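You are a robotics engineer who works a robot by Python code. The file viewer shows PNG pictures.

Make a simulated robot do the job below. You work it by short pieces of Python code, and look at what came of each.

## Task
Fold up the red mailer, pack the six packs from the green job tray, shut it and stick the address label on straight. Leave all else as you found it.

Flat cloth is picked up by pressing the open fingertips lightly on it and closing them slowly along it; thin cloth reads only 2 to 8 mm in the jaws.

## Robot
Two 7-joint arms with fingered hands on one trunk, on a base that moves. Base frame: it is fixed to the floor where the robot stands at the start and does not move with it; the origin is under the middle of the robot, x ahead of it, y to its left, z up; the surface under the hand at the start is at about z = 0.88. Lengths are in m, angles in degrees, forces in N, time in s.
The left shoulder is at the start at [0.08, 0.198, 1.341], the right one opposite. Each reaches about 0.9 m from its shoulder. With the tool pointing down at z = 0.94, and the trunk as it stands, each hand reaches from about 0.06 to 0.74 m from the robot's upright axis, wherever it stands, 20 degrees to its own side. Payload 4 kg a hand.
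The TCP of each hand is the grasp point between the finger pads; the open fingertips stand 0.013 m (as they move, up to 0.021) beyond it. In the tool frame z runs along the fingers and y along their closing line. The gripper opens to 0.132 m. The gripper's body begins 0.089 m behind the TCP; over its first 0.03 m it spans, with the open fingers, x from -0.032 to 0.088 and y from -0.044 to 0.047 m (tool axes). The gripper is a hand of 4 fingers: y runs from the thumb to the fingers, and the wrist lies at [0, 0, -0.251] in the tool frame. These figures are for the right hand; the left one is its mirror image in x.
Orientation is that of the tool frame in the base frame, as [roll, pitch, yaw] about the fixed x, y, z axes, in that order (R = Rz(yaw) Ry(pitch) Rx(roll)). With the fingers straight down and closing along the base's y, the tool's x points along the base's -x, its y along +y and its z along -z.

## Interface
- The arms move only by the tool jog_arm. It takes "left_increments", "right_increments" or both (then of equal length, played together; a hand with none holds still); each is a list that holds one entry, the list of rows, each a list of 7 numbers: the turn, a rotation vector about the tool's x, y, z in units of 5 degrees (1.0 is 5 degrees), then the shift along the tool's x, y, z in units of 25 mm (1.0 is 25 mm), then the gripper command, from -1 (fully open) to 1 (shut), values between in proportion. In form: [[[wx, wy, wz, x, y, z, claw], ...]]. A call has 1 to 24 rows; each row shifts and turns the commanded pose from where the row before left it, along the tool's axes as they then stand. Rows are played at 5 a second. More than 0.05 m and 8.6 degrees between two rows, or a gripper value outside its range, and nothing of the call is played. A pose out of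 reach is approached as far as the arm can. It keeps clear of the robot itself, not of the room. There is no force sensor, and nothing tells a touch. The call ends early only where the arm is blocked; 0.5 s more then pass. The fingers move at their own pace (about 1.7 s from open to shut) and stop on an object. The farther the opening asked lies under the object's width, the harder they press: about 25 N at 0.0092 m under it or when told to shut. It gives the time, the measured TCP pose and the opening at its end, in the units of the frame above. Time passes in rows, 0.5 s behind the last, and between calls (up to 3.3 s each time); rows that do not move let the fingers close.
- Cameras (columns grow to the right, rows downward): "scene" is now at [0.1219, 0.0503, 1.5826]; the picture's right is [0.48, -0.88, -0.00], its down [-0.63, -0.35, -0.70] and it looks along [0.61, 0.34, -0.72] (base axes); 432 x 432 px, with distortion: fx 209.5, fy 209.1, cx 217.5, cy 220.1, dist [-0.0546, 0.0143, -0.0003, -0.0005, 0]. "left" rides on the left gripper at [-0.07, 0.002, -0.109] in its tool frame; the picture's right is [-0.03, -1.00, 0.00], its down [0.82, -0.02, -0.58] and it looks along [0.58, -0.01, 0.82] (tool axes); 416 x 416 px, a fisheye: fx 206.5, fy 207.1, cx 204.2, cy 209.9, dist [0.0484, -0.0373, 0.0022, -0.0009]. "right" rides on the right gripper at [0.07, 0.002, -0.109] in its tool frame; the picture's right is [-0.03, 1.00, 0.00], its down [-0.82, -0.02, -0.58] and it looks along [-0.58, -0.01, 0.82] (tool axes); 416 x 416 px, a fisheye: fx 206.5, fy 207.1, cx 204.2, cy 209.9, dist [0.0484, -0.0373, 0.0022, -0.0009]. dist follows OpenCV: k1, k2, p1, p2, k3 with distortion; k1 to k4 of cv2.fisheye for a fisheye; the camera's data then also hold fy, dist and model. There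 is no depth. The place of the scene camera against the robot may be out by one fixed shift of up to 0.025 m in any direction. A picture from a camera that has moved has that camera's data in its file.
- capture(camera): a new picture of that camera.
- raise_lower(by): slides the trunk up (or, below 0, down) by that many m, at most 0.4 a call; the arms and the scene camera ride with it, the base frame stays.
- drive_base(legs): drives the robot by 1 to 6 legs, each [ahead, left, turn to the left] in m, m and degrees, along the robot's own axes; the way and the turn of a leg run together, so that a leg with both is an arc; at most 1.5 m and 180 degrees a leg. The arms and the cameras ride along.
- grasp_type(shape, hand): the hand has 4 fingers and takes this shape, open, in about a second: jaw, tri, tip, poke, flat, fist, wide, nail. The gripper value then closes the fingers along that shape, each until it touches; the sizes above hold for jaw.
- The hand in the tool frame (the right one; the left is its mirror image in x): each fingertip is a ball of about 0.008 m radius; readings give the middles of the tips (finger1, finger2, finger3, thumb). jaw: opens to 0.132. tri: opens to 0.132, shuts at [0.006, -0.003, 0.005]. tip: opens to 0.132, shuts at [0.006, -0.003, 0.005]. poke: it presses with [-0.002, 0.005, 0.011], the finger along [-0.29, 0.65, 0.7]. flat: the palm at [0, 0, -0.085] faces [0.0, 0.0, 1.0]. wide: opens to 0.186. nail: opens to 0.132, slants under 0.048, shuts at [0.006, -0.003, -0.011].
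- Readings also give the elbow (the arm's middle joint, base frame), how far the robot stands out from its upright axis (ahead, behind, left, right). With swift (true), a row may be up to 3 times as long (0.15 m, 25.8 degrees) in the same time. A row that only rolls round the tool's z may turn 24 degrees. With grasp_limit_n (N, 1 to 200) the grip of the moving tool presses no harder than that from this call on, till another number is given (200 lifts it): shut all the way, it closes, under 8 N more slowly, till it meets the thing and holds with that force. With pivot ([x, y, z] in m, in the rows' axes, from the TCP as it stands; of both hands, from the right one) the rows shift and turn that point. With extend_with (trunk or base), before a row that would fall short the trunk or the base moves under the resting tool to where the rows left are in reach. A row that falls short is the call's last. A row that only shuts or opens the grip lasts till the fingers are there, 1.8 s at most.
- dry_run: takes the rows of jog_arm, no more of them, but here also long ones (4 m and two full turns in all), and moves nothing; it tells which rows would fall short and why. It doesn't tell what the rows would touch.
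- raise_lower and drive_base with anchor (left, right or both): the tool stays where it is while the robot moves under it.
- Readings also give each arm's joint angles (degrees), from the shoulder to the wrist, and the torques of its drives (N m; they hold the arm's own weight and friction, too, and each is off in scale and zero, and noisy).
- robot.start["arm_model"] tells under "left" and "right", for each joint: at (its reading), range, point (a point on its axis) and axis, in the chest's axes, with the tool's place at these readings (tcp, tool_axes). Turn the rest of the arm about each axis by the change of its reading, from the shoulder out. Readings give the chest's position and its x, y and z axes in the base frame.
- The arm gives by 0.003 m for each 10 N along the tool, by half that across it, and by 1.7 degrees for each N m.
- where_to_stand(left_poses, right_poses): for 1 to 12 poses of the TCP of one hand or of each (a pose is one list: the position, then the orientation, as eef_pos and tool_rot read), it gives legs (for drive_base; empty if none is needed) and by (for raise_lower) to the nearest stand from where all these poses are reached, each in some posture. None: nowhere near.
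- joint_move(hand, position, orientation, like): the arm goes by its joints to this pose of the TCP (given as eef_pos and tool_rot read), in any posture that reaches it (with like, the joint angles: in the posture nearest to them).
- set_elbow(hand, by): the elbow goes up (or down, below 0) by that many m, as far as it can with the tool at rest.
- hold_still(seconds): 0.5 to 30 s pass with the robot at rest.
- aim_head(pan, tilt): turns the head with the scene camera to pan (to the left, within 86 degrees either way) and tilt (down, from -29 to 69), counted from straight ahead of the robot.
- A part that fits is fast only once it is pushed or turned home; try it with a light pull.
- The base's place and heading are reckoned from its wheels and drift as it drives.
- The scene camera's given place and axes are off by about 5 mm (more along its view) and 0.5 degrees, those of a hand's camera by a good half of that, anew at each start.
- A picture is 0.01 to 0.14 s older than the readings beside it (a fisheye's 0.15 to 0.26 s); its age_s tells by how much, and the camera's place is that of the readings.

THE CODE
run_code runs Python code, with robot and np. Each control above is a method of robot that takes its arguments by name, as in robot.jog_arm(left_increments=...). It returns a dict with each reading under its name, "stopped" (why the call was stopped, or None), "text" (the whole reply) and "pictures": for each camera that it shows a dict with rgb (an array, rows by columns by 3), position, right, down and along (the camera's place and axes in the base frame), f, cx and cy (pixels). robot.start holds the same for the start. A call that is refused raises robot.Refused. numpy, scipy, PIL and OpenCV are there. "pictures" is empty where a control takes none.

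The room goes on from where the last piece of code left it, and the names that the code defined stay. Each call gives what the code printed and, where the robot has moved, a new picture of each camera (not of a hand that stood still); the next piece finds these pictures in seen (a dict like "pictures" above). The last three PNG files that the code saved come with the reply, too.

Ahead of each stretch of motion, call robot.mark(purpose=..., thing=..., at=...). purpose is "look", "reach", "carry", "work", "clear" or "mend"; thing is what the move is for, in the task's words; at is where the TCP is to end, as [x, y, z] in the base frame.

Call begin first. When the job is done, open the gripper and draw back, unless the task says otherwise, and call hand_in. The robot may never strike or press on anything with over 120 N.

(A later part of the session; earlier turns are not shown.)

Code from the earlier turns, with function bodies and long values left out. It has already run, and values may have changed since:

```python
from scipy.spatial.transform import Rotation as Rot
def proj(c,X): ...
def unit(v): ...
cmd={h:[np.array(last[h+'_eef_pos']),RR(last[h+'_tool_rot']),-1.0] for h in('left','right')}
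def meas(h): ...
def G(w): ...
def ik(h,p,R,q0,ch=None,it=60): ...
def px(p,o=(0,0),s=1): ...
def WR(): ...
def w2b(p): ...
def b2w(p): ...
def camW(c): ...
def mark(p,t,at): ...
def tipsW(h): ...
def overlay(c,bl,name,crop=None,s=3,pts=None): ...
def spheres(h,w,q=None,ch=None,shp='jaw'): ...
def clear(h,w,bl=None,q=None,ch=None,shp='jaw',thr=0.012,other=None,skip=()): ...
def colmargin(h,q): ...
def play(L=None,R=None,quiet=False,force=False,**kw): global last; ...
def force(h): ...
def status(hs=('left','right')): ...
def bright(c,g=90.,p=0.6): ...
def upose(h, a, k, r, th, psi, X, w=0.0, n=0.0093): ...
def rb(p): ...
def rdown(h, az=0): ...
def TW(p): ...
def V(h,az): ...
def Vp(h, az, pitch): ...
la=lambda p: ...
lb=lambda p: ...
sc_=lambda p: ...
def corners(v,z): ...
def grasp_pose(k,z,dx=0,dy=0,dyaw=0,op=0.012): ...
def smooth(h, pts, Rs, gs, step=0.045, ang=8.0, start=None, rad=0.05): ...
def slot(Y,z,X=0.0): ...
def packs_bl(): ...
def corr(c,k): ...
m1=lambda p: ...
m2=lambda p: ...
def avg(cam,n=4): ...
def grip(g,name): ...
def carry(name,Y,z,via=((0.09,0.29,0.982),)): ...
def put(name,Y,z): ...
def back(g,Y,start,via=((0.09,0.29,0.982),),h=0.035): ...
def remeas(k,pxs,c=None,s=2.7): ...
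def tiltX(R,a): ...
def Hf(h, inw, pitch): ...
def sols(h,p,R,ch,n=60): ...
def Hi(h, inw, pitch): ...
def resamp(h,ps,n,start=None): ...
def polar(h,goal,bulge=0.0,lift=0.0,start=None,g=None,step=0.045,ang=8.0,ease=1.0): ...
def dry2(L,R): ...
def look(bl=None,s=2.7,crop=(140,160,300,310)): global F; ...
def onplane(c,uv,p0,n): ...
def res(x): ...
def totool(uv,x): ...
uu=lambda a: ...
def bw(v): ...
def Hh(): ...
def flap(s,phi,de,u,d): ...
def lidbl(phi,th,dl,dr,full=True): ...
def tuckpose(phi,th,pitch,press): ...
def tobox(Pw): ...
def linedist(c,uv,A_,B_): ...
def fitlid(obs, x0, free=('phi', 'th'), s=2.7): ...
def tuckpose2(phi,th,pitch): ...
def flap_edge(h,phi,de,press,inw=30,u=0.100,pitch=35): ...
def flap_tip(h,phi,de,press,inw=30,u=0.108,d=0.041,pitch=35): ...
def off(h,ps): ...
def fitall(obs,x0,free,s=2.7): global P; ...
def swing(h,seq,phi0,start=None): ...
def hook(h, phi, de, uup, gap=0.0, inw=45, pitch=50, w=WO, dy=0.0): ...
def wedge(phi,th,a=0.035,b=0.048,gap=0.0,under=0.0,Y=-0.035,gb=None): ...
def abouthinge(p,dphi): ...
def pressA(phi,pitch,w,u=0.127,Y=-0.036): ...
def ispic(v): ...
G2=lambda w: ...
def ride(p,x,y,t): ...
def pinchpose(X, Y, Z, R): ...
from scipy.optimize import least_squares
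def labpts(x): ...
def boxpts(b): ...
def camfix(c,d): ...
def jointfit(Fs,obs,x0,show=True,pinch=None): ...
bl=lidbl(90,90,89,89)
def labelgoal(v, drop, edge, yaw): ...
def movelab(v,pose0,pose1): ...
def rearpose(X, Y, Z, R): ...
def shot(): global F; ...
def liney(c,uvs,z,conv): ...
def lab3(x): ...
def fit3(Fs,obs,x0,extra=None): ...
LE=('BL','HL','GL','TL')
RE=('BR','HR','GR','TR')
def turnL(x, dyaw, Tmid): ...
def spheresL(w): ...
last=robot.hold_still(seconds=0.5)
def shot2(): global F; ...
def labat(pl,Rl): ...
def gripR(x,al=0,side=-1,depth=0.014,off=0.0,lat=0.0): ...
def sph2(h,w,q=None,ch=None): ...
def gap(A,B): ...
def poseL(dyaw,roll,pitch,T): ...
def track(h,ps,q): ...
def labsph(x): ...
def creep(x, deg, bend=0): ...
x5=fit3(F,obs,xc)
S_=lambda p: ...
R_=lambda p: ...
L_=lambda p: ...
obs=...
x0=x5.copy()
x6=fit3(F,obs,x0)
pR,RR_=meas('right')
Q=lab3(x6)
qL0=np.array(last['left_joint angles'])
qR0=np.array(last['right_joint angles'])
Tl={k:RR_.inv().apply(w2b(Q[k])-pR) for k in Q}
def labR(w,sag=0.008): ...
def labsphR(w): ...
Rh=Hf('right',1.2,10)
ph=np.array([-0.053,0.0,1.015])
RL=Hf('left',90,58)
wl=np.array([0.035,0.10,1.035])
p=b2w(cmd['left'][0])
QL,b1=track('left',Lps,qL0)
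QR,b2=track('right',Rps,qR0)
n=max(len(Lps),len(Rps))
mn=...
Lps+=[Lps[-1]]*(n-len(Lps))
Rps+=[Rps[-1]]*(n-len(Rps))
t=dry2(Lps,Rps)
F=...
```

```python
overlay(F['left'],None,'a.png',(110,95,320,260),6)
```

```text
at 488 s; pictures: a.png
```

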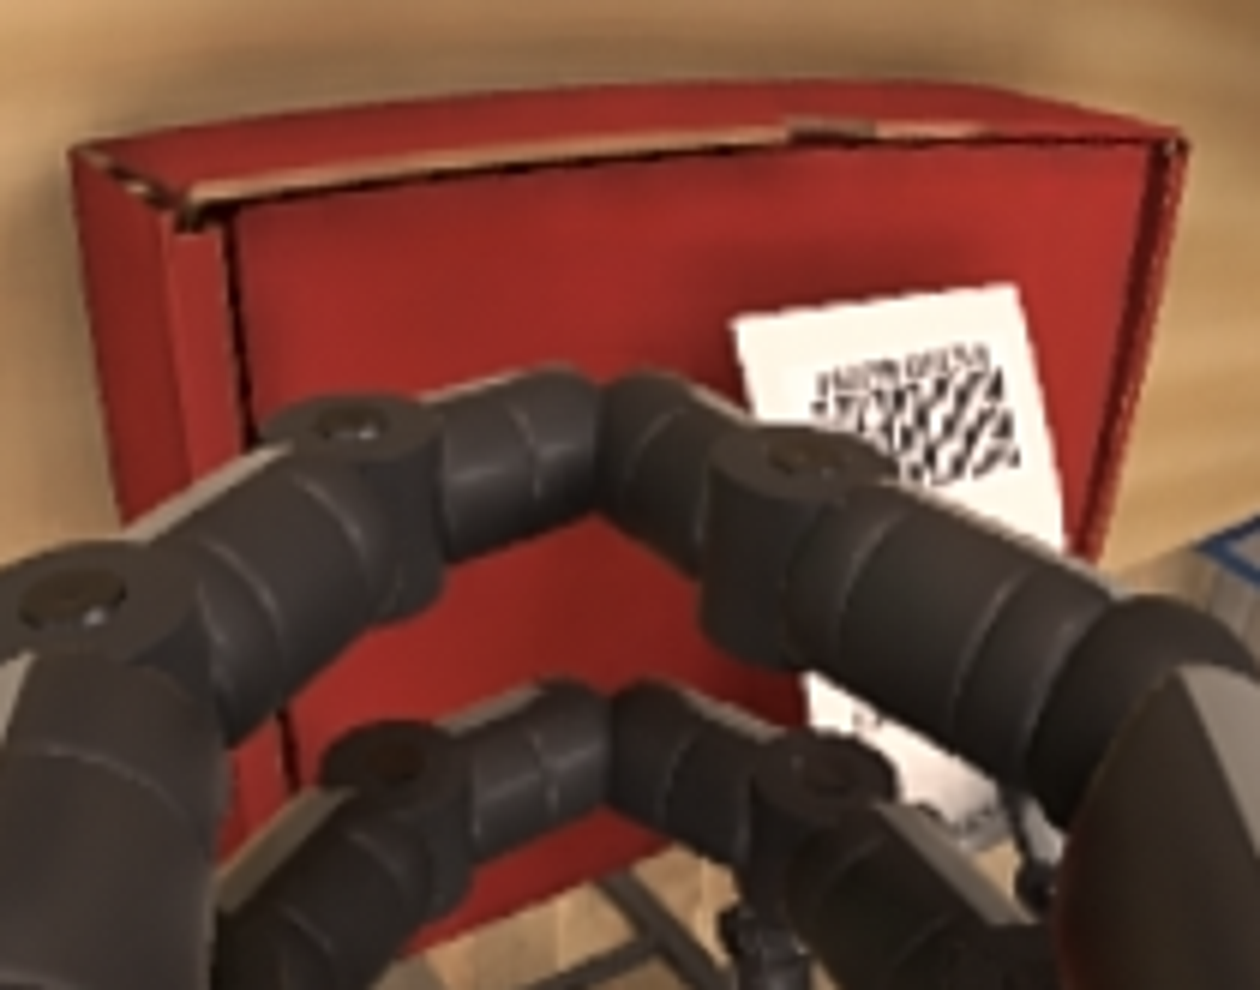

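```python
def jointfit3(Fs,obs,x0,extra=None):
    cams={k:camW(Fs[k]) for k in obs}; ks=list(obs); b0=np.array([-0.0125,0.0,0,0.082,0.1243,0.9535])
    def res(v):
        Q={**lab3(v[:8]),**boxpts(v[8:14])}; r=[]
        for i,k in enumerate(ks):
            d=v[14+6*i:20+6*i]; c=camfix(cams[k],d)
            for n,uv,sg in obs[k]:
                if isinstance(n,tuple):
                    U=proj(c,np.concatenate([Q[a]+(Q[b]-Q[a])*np.linspace(0,1,100,endpoint=False)[:,None] for a,b in zip(n[:-1],n[1:])])); j=np.argmin(np.linalg.norm(U-uv,axis=1)); j=min(max(j,1),len(U)-2); t=unit(U[j+1]-U[j-1]); e=uv-U[j]; r.append((e[0]*t[1]-e[1]*t[0])/sg)
                else: r+=list((proj(c,Q[n][None])[0]-uv)/sg)
            r+=list(d[:3]/np.radians(0.6))+list(d[3:]/(0.012 if k=='scene' else 0.003))
        r+=[v[6]/0.5,v[7]/0.5]+list((v[11:14]-b0[3:])/0.001)
        if extra: r+=extra(v,Q)
        return np.array(r)
    s=least_squares(res,np.r_[x0,b0,np.zeros(6*len(ks))],x_scale=0.01); v=s.x; Q=lab3(v[:8]); print('cost',round(s.cost,1),len(s.fun),np.round(s.fun,1))
    for k in Q: print(k,np.round(Q[k],4),end='; ')
    ax=unit(Q['TR']-Q['TL']); print('\nlabel axis yaw',round(np.degrees(np.arctan2(-ax[0],ax[1])),2),'roll',round(np.degrees(np.arcsin(ax[2])),2),'hinges',np.round(np.degrees(v[6:8]),1),'| box',np.round(v[8:10],4),round(np.degrees(v[10]),2),np.round(v[11:14],4))
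    for i,k in enumerate(ks): print(k,np.round(np.degrees(v[14+6*i:17+6*i]),2),np.round(v[17+6*i:20+6*i],4))
    return v
S_=lambda p:px(p,(130,225),12); L_=lambda p:px(p,(110,95),6); R_=lambda p:px(p,(0,0),2.8)
obs={'scene':[('BR',S_((357,412)),.4),('BL',S_((634,360)),.4),('TR',S_((385,695)),.4),('TL',S_((693,617)),.4),('t+-',S_((890,258)),.6),('t--',S_((1050,712)),.6),('t-+',S_((140,990)),.6),('b--',S_((1045,830)),.6),('b-+',S_((210,1088)),.6),(('t-+','t++'),S_((100,560)),.5),(('t+-','t++'),S_((250,425)),.6),(('t+-','t++'),S_((720,298)),.6)],
'left':[('BR',L_((730,320)),.4),('BL',L_((1015,283)),.4),(RE,L_((808,715)),.5),(RE,L_((752,415)),.5),(LE,L_((1062,540)),.5),('b++',L_((68,152)),.8),('t++',L_((160,200)),1.5),('t+-',L_((1188,132)),.8),(('t+-','t++'),L_((500,148)),.6),(('t+-','t++'),L_((950,120)),.6),(('t++','t-+'),L_((190,470)),.7),(('t+-','t--'),L_((1103,555)),.7),(('t-+','t--'),L_((430,950)),.7),(('t-+','t--'),L_((660,850)),.7),(('b++','b+-'),L_((600,87)),.7)],
'right':[('BL',R_((641,319)),.6),(('BL','BR'),R_((628,440)),.6),('t+-',R_((670,94)),.8),(('t+-','t++'),R_((667,350)),.8),(('t--','t-+'),R_((1017,120)),.8),(('t--','t-+'),R_((960,470)),.8),(('t+-','t--'),R_((865,12)),.8)]}
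tw=tipsW('right'); pinR=tw.mean(0)
def ex(v,Q):
    u=unit(Q['GL']-Q['TL']); ax=unit(Q['TR']-Q['TL']); n=np.cross(u,ax); d=pinR-(Q['TL']+Q['TR'])/2
    return [d@n/0.002,(d@u-0.013)/0.004,(d@ax+0.005)/0.005]
x0=np.r_[0.044,0.006,0.975,Rot.from_euler('y',27,degrees=True).as_rotvec(),0.05,0.25]
v7=jointfit3(F,obs,x0,ex); print(np.round(pinR,4))
```

```text
cost 23.2 76 [ 1.2  1.  -1.4  1.   0.4 -1.6 -0.7  0.8  0.1 -0.7  0.4  0.4 -0.3  0.2
  0.9 -0.9  0.1 -0.4 -0.4  0.5 -0.  -0.4  0.2  0.3  0.7  0.2 -1.   0.1
  0.2 -0.  -0.3  0.1 -0.  -0.  -0.4 -2.  -0.4  0.3  0.2 -0.7 -1.4 -1.4
 -0.2  0.2 -0.4  0.7 -2.  -0.2 -3.1 -0.4  0.2  0.4  1.1 -0.6 -0.3  0.
  0.6 -0.6  0.3  1.2 -1.4  0.6 -0.1 -0.4  0.1 -0.3 -0.2 -0.3  0.1  0.6
 -0.7 -0.8 -0.1  0.9 -0.1  0.7]
BL [ 0.0451 -0.035   0.9731]; BR [0.0469 0.0416 0.9779]; HL [ 0.0115 -0.0353  0.9909]; HR [0.0133 0.0413 0.9957]; GL [-0.0233 -0.0355  1.0062]; GR [-0.0215  0.0412  1.011 ]; TL [-0.061  -0.0348  1.0105]; TR [-0.0592  0.0418  1.0153]; 
label axis yaw -1.34 roll 3.58 hinges [ 4.  17.4] | box [-0.0086  0.    ] 0.77 [0.0813 0.1235 0.9534]
scene [-0.23  0.13  0.15] [ 0.0084  0.003  -0.012 ]
left [-0.14 -1.83 -0.22] [0.0005 0.0012 0.0032]
right [-0.08 -0.27  0.03] [-0.0008 -0.0005 -0.001 ]
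[-0.0475  0.0014  1.0132]
at 488 s; pictures: none, as the robot has not moved
```

```python
Dfix=Rot.from_euler('z',1.9,degrees=True)*Rot.from_euler('x',-3.6,degrees=True)
Rb=WR().inv()*cmd['right'][1]
def layR(pitch): # pitch about the box's Y axis from the squared pose
    return WR()*Rot.from_euler('z',0.55,degrees=True)*Rot.from_euler('y',pitch-10,degrees=True)*Rot.from_euler('z',-0.55,degrees=True)*Dfix*Rb
def layw(h,hor,pitch):
    R=layR(pitch); pin=np.array([0.046-hor,0.006,0.9538+h]); return [w2b(pin-np.array([0.0008,0.0015,-0.0005]))-R.apply([0,0,0.0045]),R,1.0]
keys=[(0.0545,0.0885,15),(0.0455,0.0883,16),(0.043,0.0905,29),(0.03,0.0935,36),(0.018,0.096,38)]; ns=[2,2,3,3,3]
Rps=[];a=cmd['right']
for k,n_ in zip(keys,ns):
    b=layw(*k)
    for t in np.linspace(0,1,n_+1)[1:]: Rps.append([a[0]+(b[0]-a[0])*t,a[1]*Rot.from_rotvec((a[1].inv()*b[1]).as_rotvec()*t),1.0])
    a=b
qL0=np.array(last['left_joint angles']); qR0=np.array(last['right_joint angles']); QR,b2=track('right',Rps,qR0)
for w,q in zip(Rps,QR):
    S,N=spheres('right',w); Pw=b2w(S[:,:3]); m=Pw[:,0]>-0.094-S[:,3]; print(np.round(b2w(w[0]),4),np.round(q).astype(int),'low over lid %.4f'%(Pw[m,2]-S[m,3]).min())
wl2=np.array([0.016,0.062,1.0]); Lps=[list(cmd['left'])]*7+smooth('left',[wl2],[RL],[None],step=0.01)
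n=max(len(Lps),len(Rps)); Lps+=[Lps[-1]]*(n-len(Lps)); Rps+=[Rps[-1]]*(n-len(Rps)); t=dry2(Lps,Rps)
print(gap(sph2('right',Rps[-1],QR[-1]),sph2('left',Lps[-1])))
if 'every row' in t:
    mark('carry','address label',b2w(Rps[-1][0]))
    play(Lps,Rps,force=True)
    F={c:avg(c,3) for c in('scene','left','right')}
    overlay(F['left'],None,'a.png',(80,60,360,300),4.2)
    overlay(F['scene'],None,'b.png',(130,225,225,320),12)
    overlay(F['right'],None,'c.png',None,2.6)
    print(np.round(tipsW('right'),4)); print(np.round(tipsW('left'),4))
```

```text
[-0.0503  0.0021  1.0125] [ -63  -21   21   99  -49  -56 -101] low over lid 0.9758
[-0.0476  0.0043  1.01  ] [ -62  -21   23   99  -44  -57 -107] low over lid 0.9742
[-0.0475  0.0043  1.0055] [ -62  -21   23   98  -44  -57 -107] low over lid 0.9703
[-0.0474  0.0043  1.001 ] [ -62  -21   23   98  -43  -57 -107] low over lid 0.9663
[-0.048   0.0043  1.0005] [ -61  -22   25   98  -35  -61 -112] low over lid 0.9719
[-0.0486  0.0043  1.    ] [ -61  -22   28   99  -27  -65 -117] low over lid 0.9750
[-0.0492  0.0043  0.9995] [ -60  -21   30   99  -20  -71 -120] low over lid 0.9781
[-0.0501  0.0043  0.9953] [ -59  -21   31   98  -17  -73 -121] low over lid 0.9750
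[-0.051   0.0043  0.9911] [ -58  -21   32   98  -13  -75 -121] low over lid 0.9719
[-0.0519  0.0043  0.9869] [ -58  -20   33   97  -10  -78 -122] low over lid 0.9684
[-0.0527  0.0043  0.983 ] [ -58  -20   33   97  -10  -78 -122] low over lid 0.9645
[-0.0535  0.0043  0.979 ] [ -58  -20   33   96   -9  -78 -122] low over lid 0.9605
[-0.0543  0.0043  0.9751] [ -58  -20   33   96   -9  -78 -122] low over lid 0.9566
['every row is in reach', 'left fingertips at the last pose, as now bent (base frame): [[0.865, 0.374, 0.992], [0.899, 0.384, 0.995], [0.898, 0.391, 0.999], [0.863, 0.382, 0.998]]']
(np.float64(0.04054162834996197), np.str_('dist'), np.str_('tip'))
left W [0.015  0.0641 1.0007] err [-1.   2.1  0.7] rot [-0.1  0.3 -0.1] w 0.0001 q [  22  -27   86   47   82 -133  144] pushes [0.5 0.3 0.3]
right W [-0.0528  0.0053  0.9762] err [1.5 1.  1.1] rot [-0.4 -0.  -0.1] w 0.0 q [ -58  -20   32   97   -9  -80 -122] pushes [ 1.4  0.8 -5.7]
t 491.0 chestW [-0.507  0.006  1.376] stopped None
[[-0.0509 -0.0139  0.9704]
 [-0.0534  0.0233  0.9705]
 [-0.0469  0.024   0.9773]
 [-0.0453 -0.0117  0.9774]]
[[ 0.0332  0.0669  0.9926]
 [-0.0024  0.0657  0.995 ]
 [-0.0033  0.0578  1.0003]
 [ 0.0336  0.0595  0.9991]]
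at 491 s; pictures: scene, right, left, a.png, b.png, c.png
```

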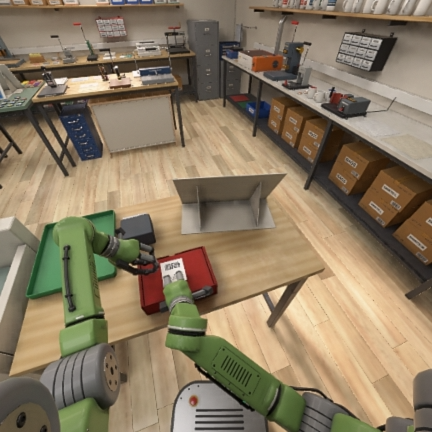

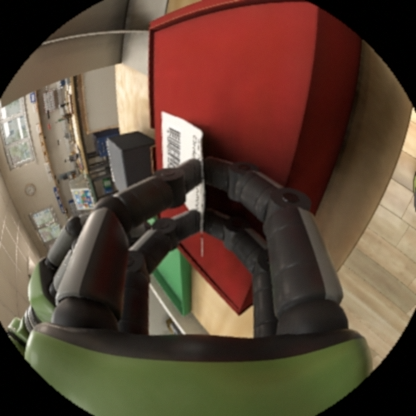

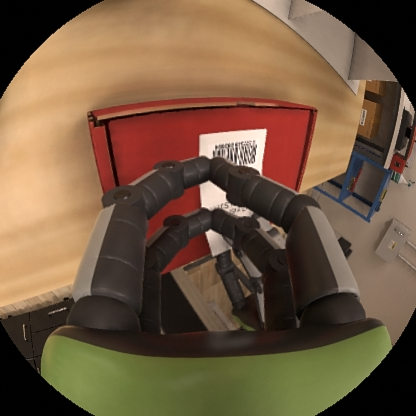

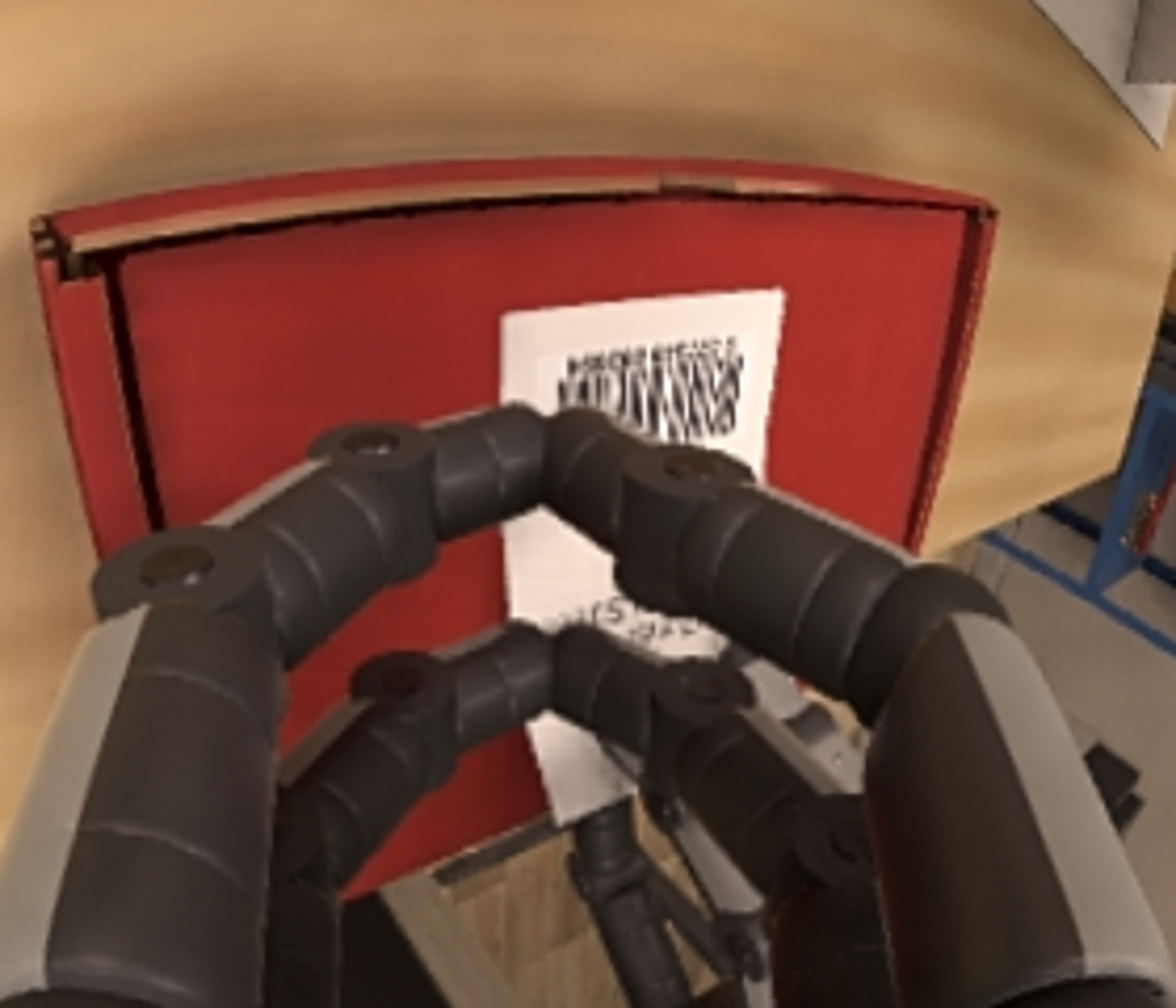

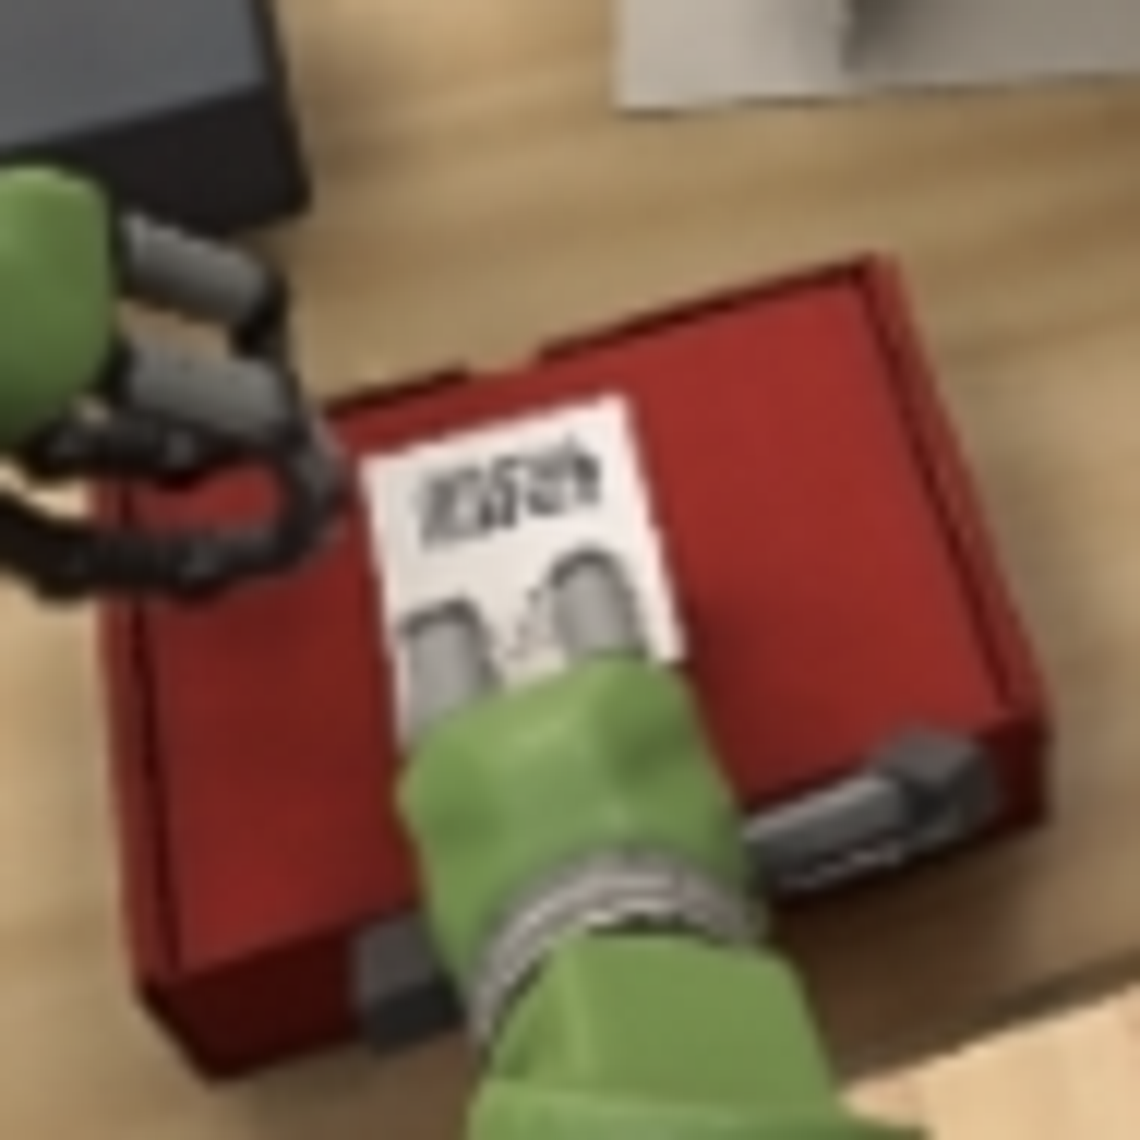

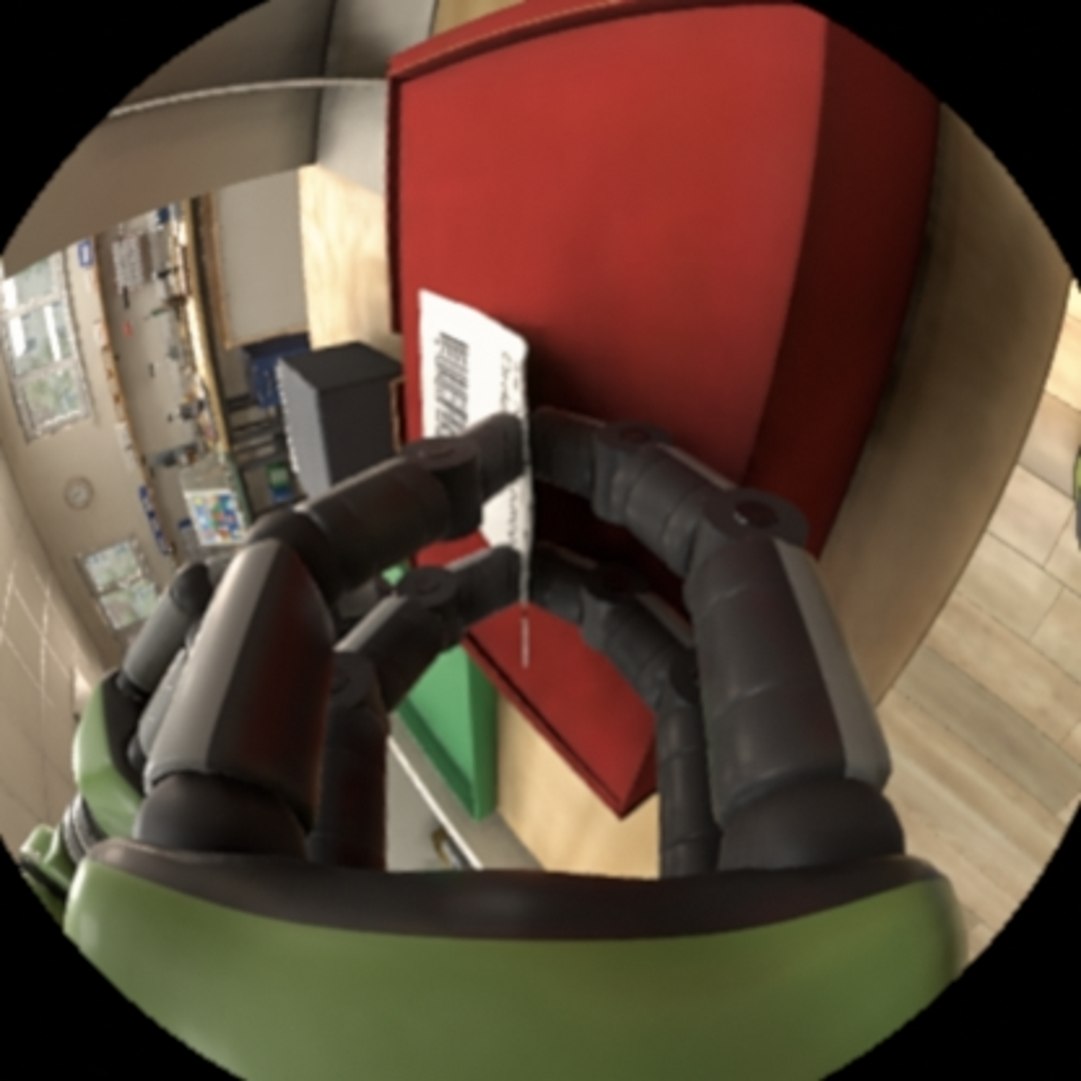

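```python
cl=camfix(camW(F['left']),v7[20:26]); L_=lambda p:px(p,(80,60),4.2)
print('label end'); liney(cl,[(502,313),(640,297),(783,288)],0.9545,L_)
print('label sides'); liney(cl,[(502,313),(499,400),(503,520)],0.9545,L_); liney(cl,[(783,288),(766,470)],0.9545,L_)
print('lid front'); liney(cl,[(130,259),(400,210),(620,195),(850,201),(960,211)],0.9535,L_)
print('lid sides'); liney(cl,[(125,262),(143,400),(163,520)],0.9535,L_); liney(cl,[(963,215),(940,380),(905,540)],0.9535,L_)
cs=camfix(camW(F['scene']),v7[14:20]); print('scene'); liney(cs,[(358,460),(622,393)],0.9545,S_); liney(cs,[(330,425),(850,280)],0.9535,S_); liney(cs,[(180,975),(1003,712)],0.9535,S_)
```

```text
label end
[[0.0485, 0.045], [0.0486, 0.0128], [0.0481, -0.0299]] yaw -0.35
label sides
[[0.0485, 0.045], [0.0315, 0.0454], [0.0054, 0.0443]] yaw 1.01
[[0.0481, -0.0299], [0.0007, -0.0333]] yaw 4.15
lid front
[[0.0671, 0.1092], [0.0689, 0.0643], [0.0694, 0.0186], [0.0692, -0.0518], [0.069, -0.1033]] yaw 0.4
lid sides
[[0.0668, 0.11], [0.0444, 0.1104], [0.0229, 0.1109]] yaw -1.06
[[0.0679, -0.1053], [0.0166, -0.1098], [-0.04, -0.1119]] yaw 3.45
scene
[[0.046, 0.0472], [0.0458, -0.0317]] yaw -0.13
[[0.0611, 0.0538], [0.0659, -0.1073]] yaw 1.7
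[[-0.0922, 0.1109], [-0.0851, -0.1115]] yaw 1.82
at 491 s; pictures: none, as the robot has not moved
```

```python
RLp=WR()*Rot.from_euler('y',-3.5,degrees=True)*WR().inv()*RL
tl=np.array(last['left_fingertips']); low=(tl[0]+tl[1])/2
def lw(X,Y,Z): return [w2b(np.array([X,Y,Z])-[-0.001,0.002,0.0005])-RLp.apply(low),RLp,1.0]
Xc=0.011
def dab(X,Y,zp=0.959,first=False): return [lw(X,Y,0.9675),lw(X,Y,0.963),lw(X,Y,zp),lw(X,Y,zp)]
Lps=smooth('left',[b2w(lw(Xc,0.033,0.974)[0])],[RLp],[None],step=0.014)+dab(Xc,0.031)
mark('work','address label',b2w(Lps[-1][0]))
play(Lps,None); print(np.round(tipsW('left'),4)); status(('right',))
F={c:avg(c,2) for c in('scene','left','right')}
overlay(F['left'],None,'a.png',(80,60,360,300),4.2)
overlay(F['right'],None,'c.png',(60,60,330,330),4)
```

```text
left W [0.0135 0.0287 0.9702] err [2.3 2.  4.8] rot [ 0.1  0.1 -0.1] w 0.0001 q [  16  -29   78   56   74 -122  138] pushes [ 1.5 -1.4 -8.2]
t 492.5 chestW [-0.508  0.005  1.377] stopped None
[[ 0.0321  0.0316  0.9633]
 [-0.0038  0.0289  0.9638]
 [-0.0043  0.0216  0.9697]
 [ 0.0322  0.0241  0.9698]]
right W [-0.0529  0.0053  0.9758] err [1.5 1.  0.7] rot [-0.2  0.1 -0.2] w 0.0 q [ -58  -20   34   96   -8  -79 -122] pushes [ 0.5 -0.1 -4.8]
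t 492.5 chestW [-0.508  0.005  1.377] stopped None
at 493 s; pictures: scene, left, a.png, c.png
```

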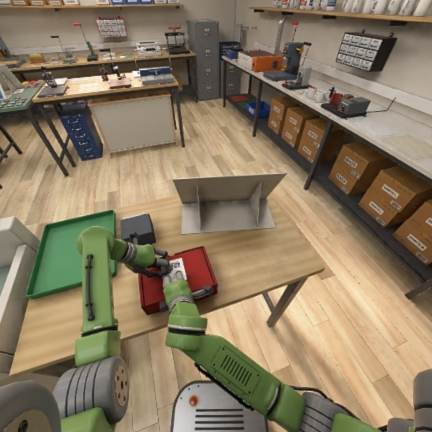

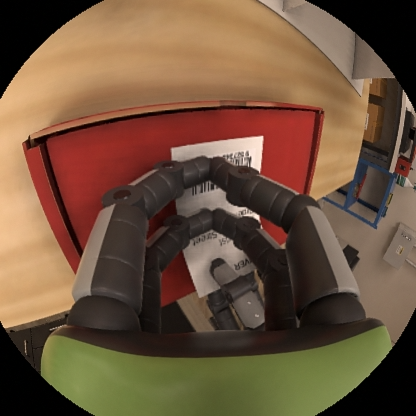

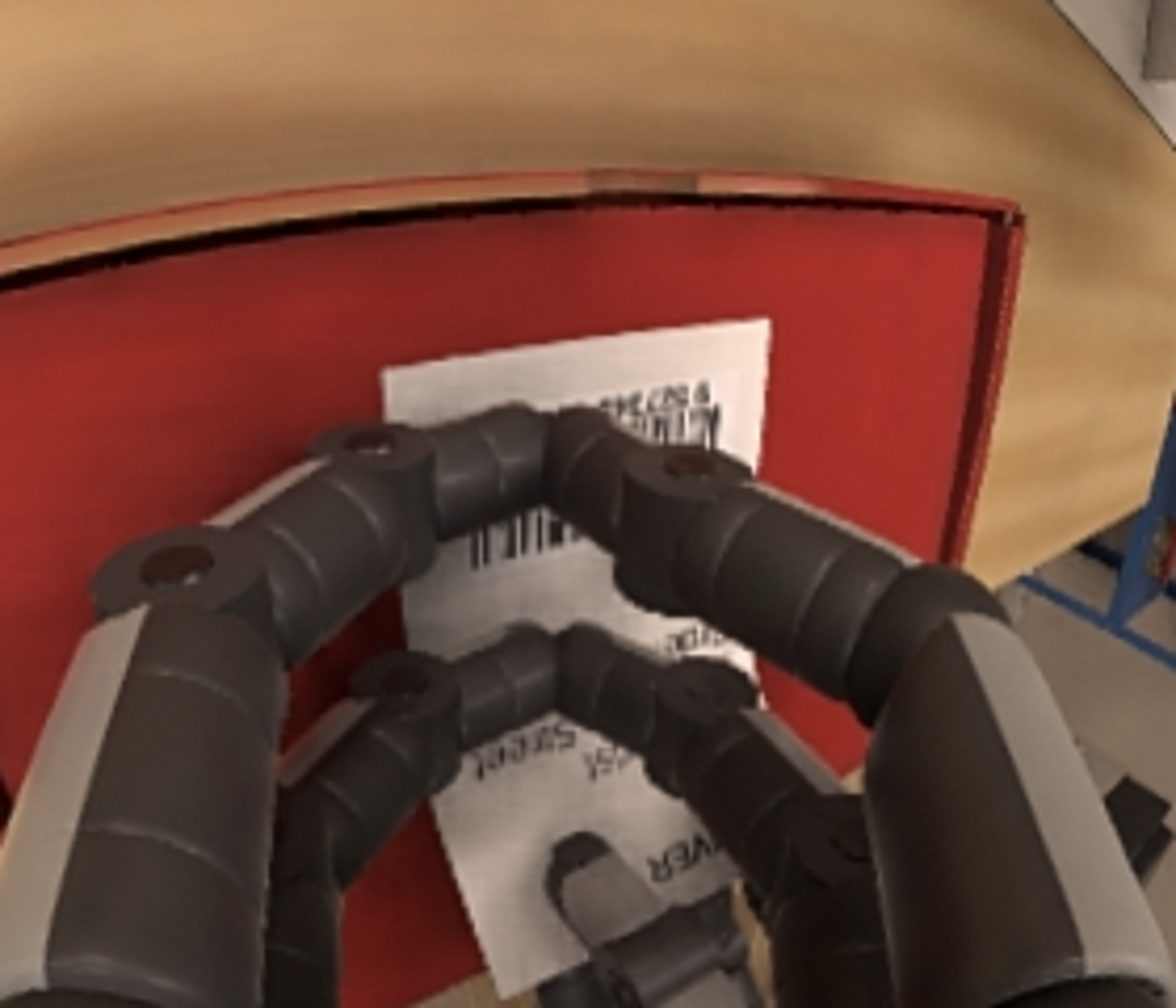

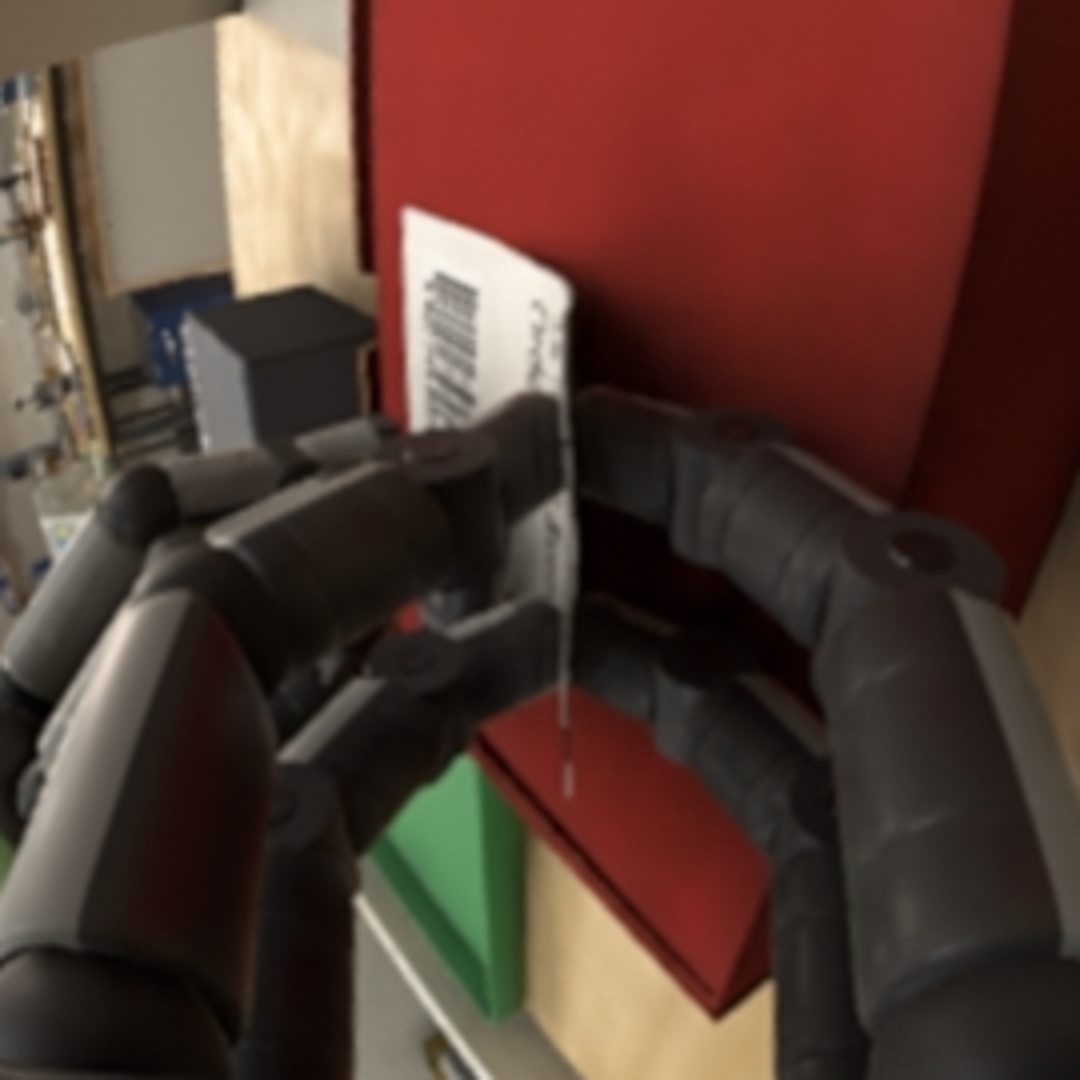

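```python
Lps=[lw(Xc-0.002,0.031,0.965),lw(Xc-0.003,0.026,0.969),lw(Xc-0.004,0.012,0.969),lw(Xc-0.004,0.008,0.965),lw(Xc-0.004,0.008,0.9605),lw(Xc-0.004,0.008,0.9565),lw(Xc-0.004,0.008,0.9565)]
mark('work','address label',b2w(Lps[-1][0]))
ok=play(Lps,None); print(np.round(tipsW('left'),4))
fz=force('left')[2]
if ok and fz<-7:
    p=b2w(cmd['right'][0]); Rc=cmd['right'][1]; g=G2(0.008)
    Rps=[[w2b(p+[0,0,0.002]),Rc,g],[w2b(p+[0,0,0.004]),Rc,g],[w2b(p+[0,0,0.004]),Rc,g],[w2b(p+[0,0,0.004]),Rc,g]]
    Rps+=[[w2b(p+[0,0,0.004]+np.array([-0.036,0,0.006])*t),Rc,g] for t in np.linspace(0,1,8)[1:]]
    mark('clear','address label',b2w(Rps[-1][0]))
    play(None,Rps); status(('left',)); print(last['right_fingertips'])
F={c:avg(c,2) for c in('scene','left','right')}
overlay(F['left'],None,'a.png',(80,60,360,340),4)
overlay(F['scene'],None,'b.png',(130,225,225,320),8)
overlay(F['right'],None,'c.png',(60,60,330,330),4)
```

```text
left W [0.0095 0.0044 0.9676] err [2.3 0.7 4.7] rot [ 0.1  0.1 -0.2] w 0.0001 q [  13  -30   78   56   72 -119  140] pushes [  1.5  -0.3 -10.2]
t 494.2 chestW [-0.508  0.005  1.377] stopped None
[[ 0.0281  0.0073  0.9607]
 [-0.0078  0.005   0.9624]
 [-0.0083 -0.0044  0.9651]
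 [ 0.0281 -0.0002  0.9672]]
right W [-0.0872  0.0048  0.9826] err [ 3.2  0.5 -2.5] rot [-0.3  0.   0.1] w 0.0077 q [ -62  -26   35  101  -10  -83 -118] pushes [-4.4 -0.5  1.9]
t 496.9 chestW [-0.507  0.005  1.376] stopped None
left W [0.0093 0.0042 0.9666] err [2.1 0.5 3.7] rot [ 0.1  0.1 -0.1] w 0.0001 q [  13  -30   77   56   72 -118  140] pushes [ 2.1  0.1 -5.9]
t 496.9 chestW [-0.507  0.005  1.376] stopped None
[[0.0187, 0.0121, 0.0057], [-0.0183, 0.0144, 0.0062], [-0.0181, -0.0121, 0.0056], [0.0179, -0.0119, 0.005]]
at 497 s; pictures: scene, right, left, a.png, b.png, c.png
```

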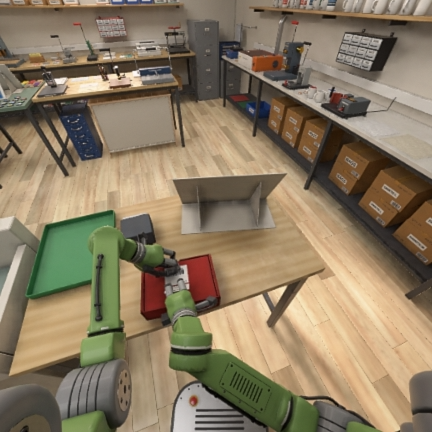

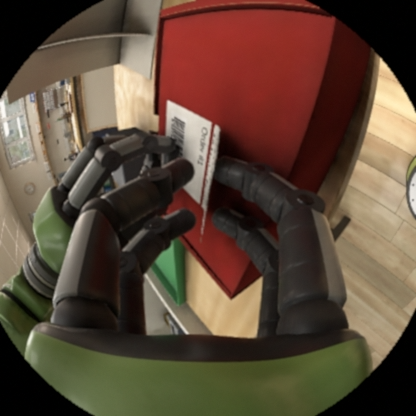

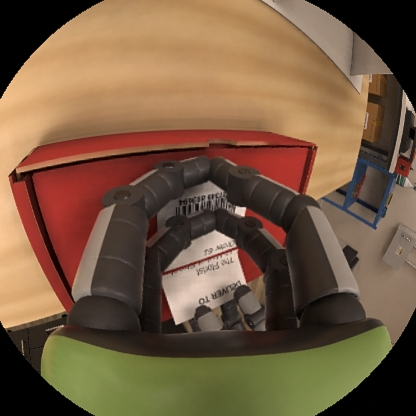

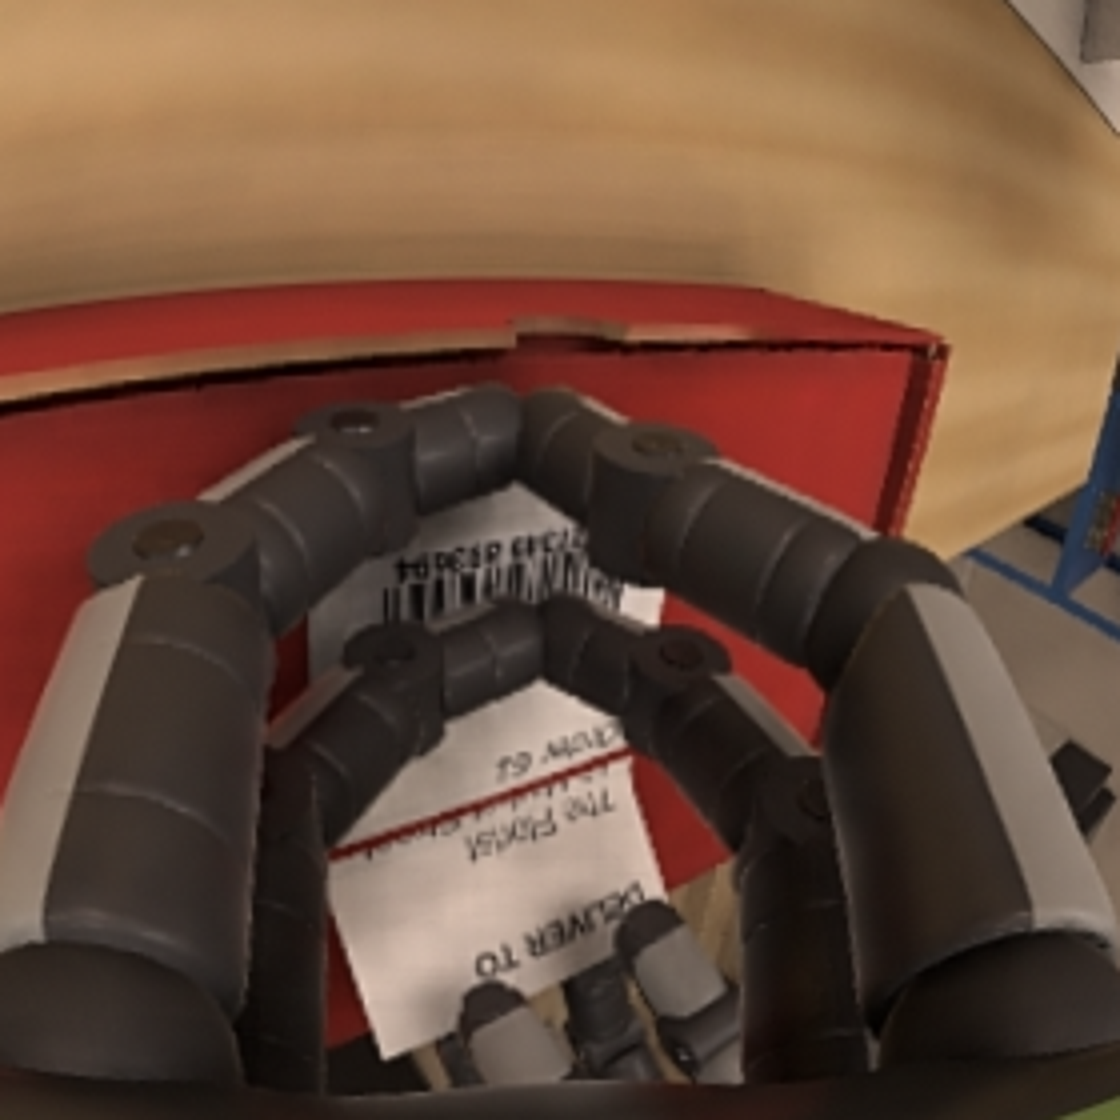

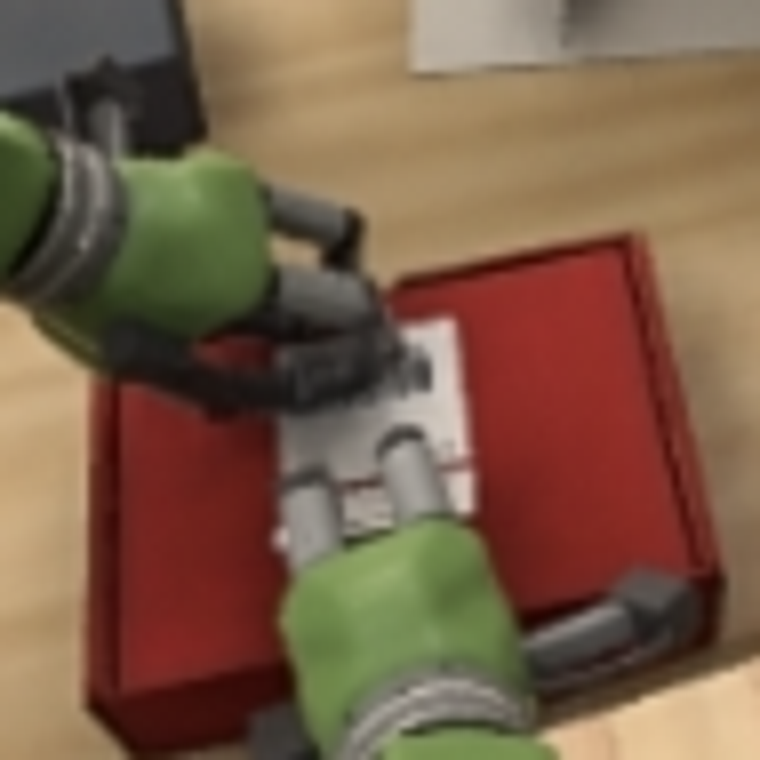

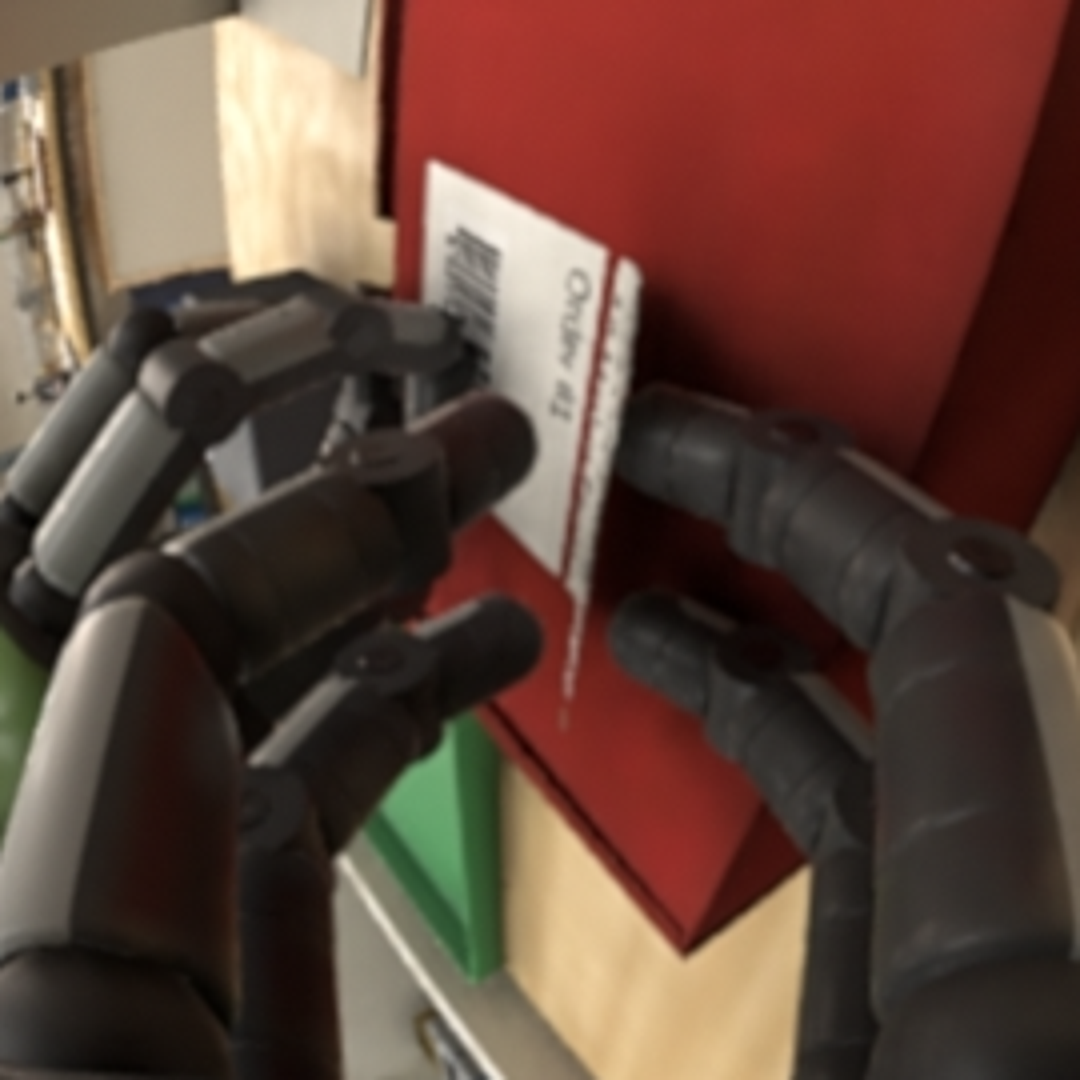

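```python
overlay(bright(F['left'],200,0.7),None,'a.png',(140,230,290,340),8)
overlay(bright(F['right'],160,0.6),None,'c.png',(170,110,260,260),8)
overlay(F['scene'],None,'b.png',(130,240,230,330),12)
print(np.round(tipsW('right'),4))
```

```text
[[-0.0885 -0.0146  0.9703]
 [-0.0927  0.0221  0.9668]
 [-0.0769  0.024   0.988 ]
 [-0.0745 -0.0119  0.9896]]
at 497 s; pictures: a.png, c.png, b.png
```

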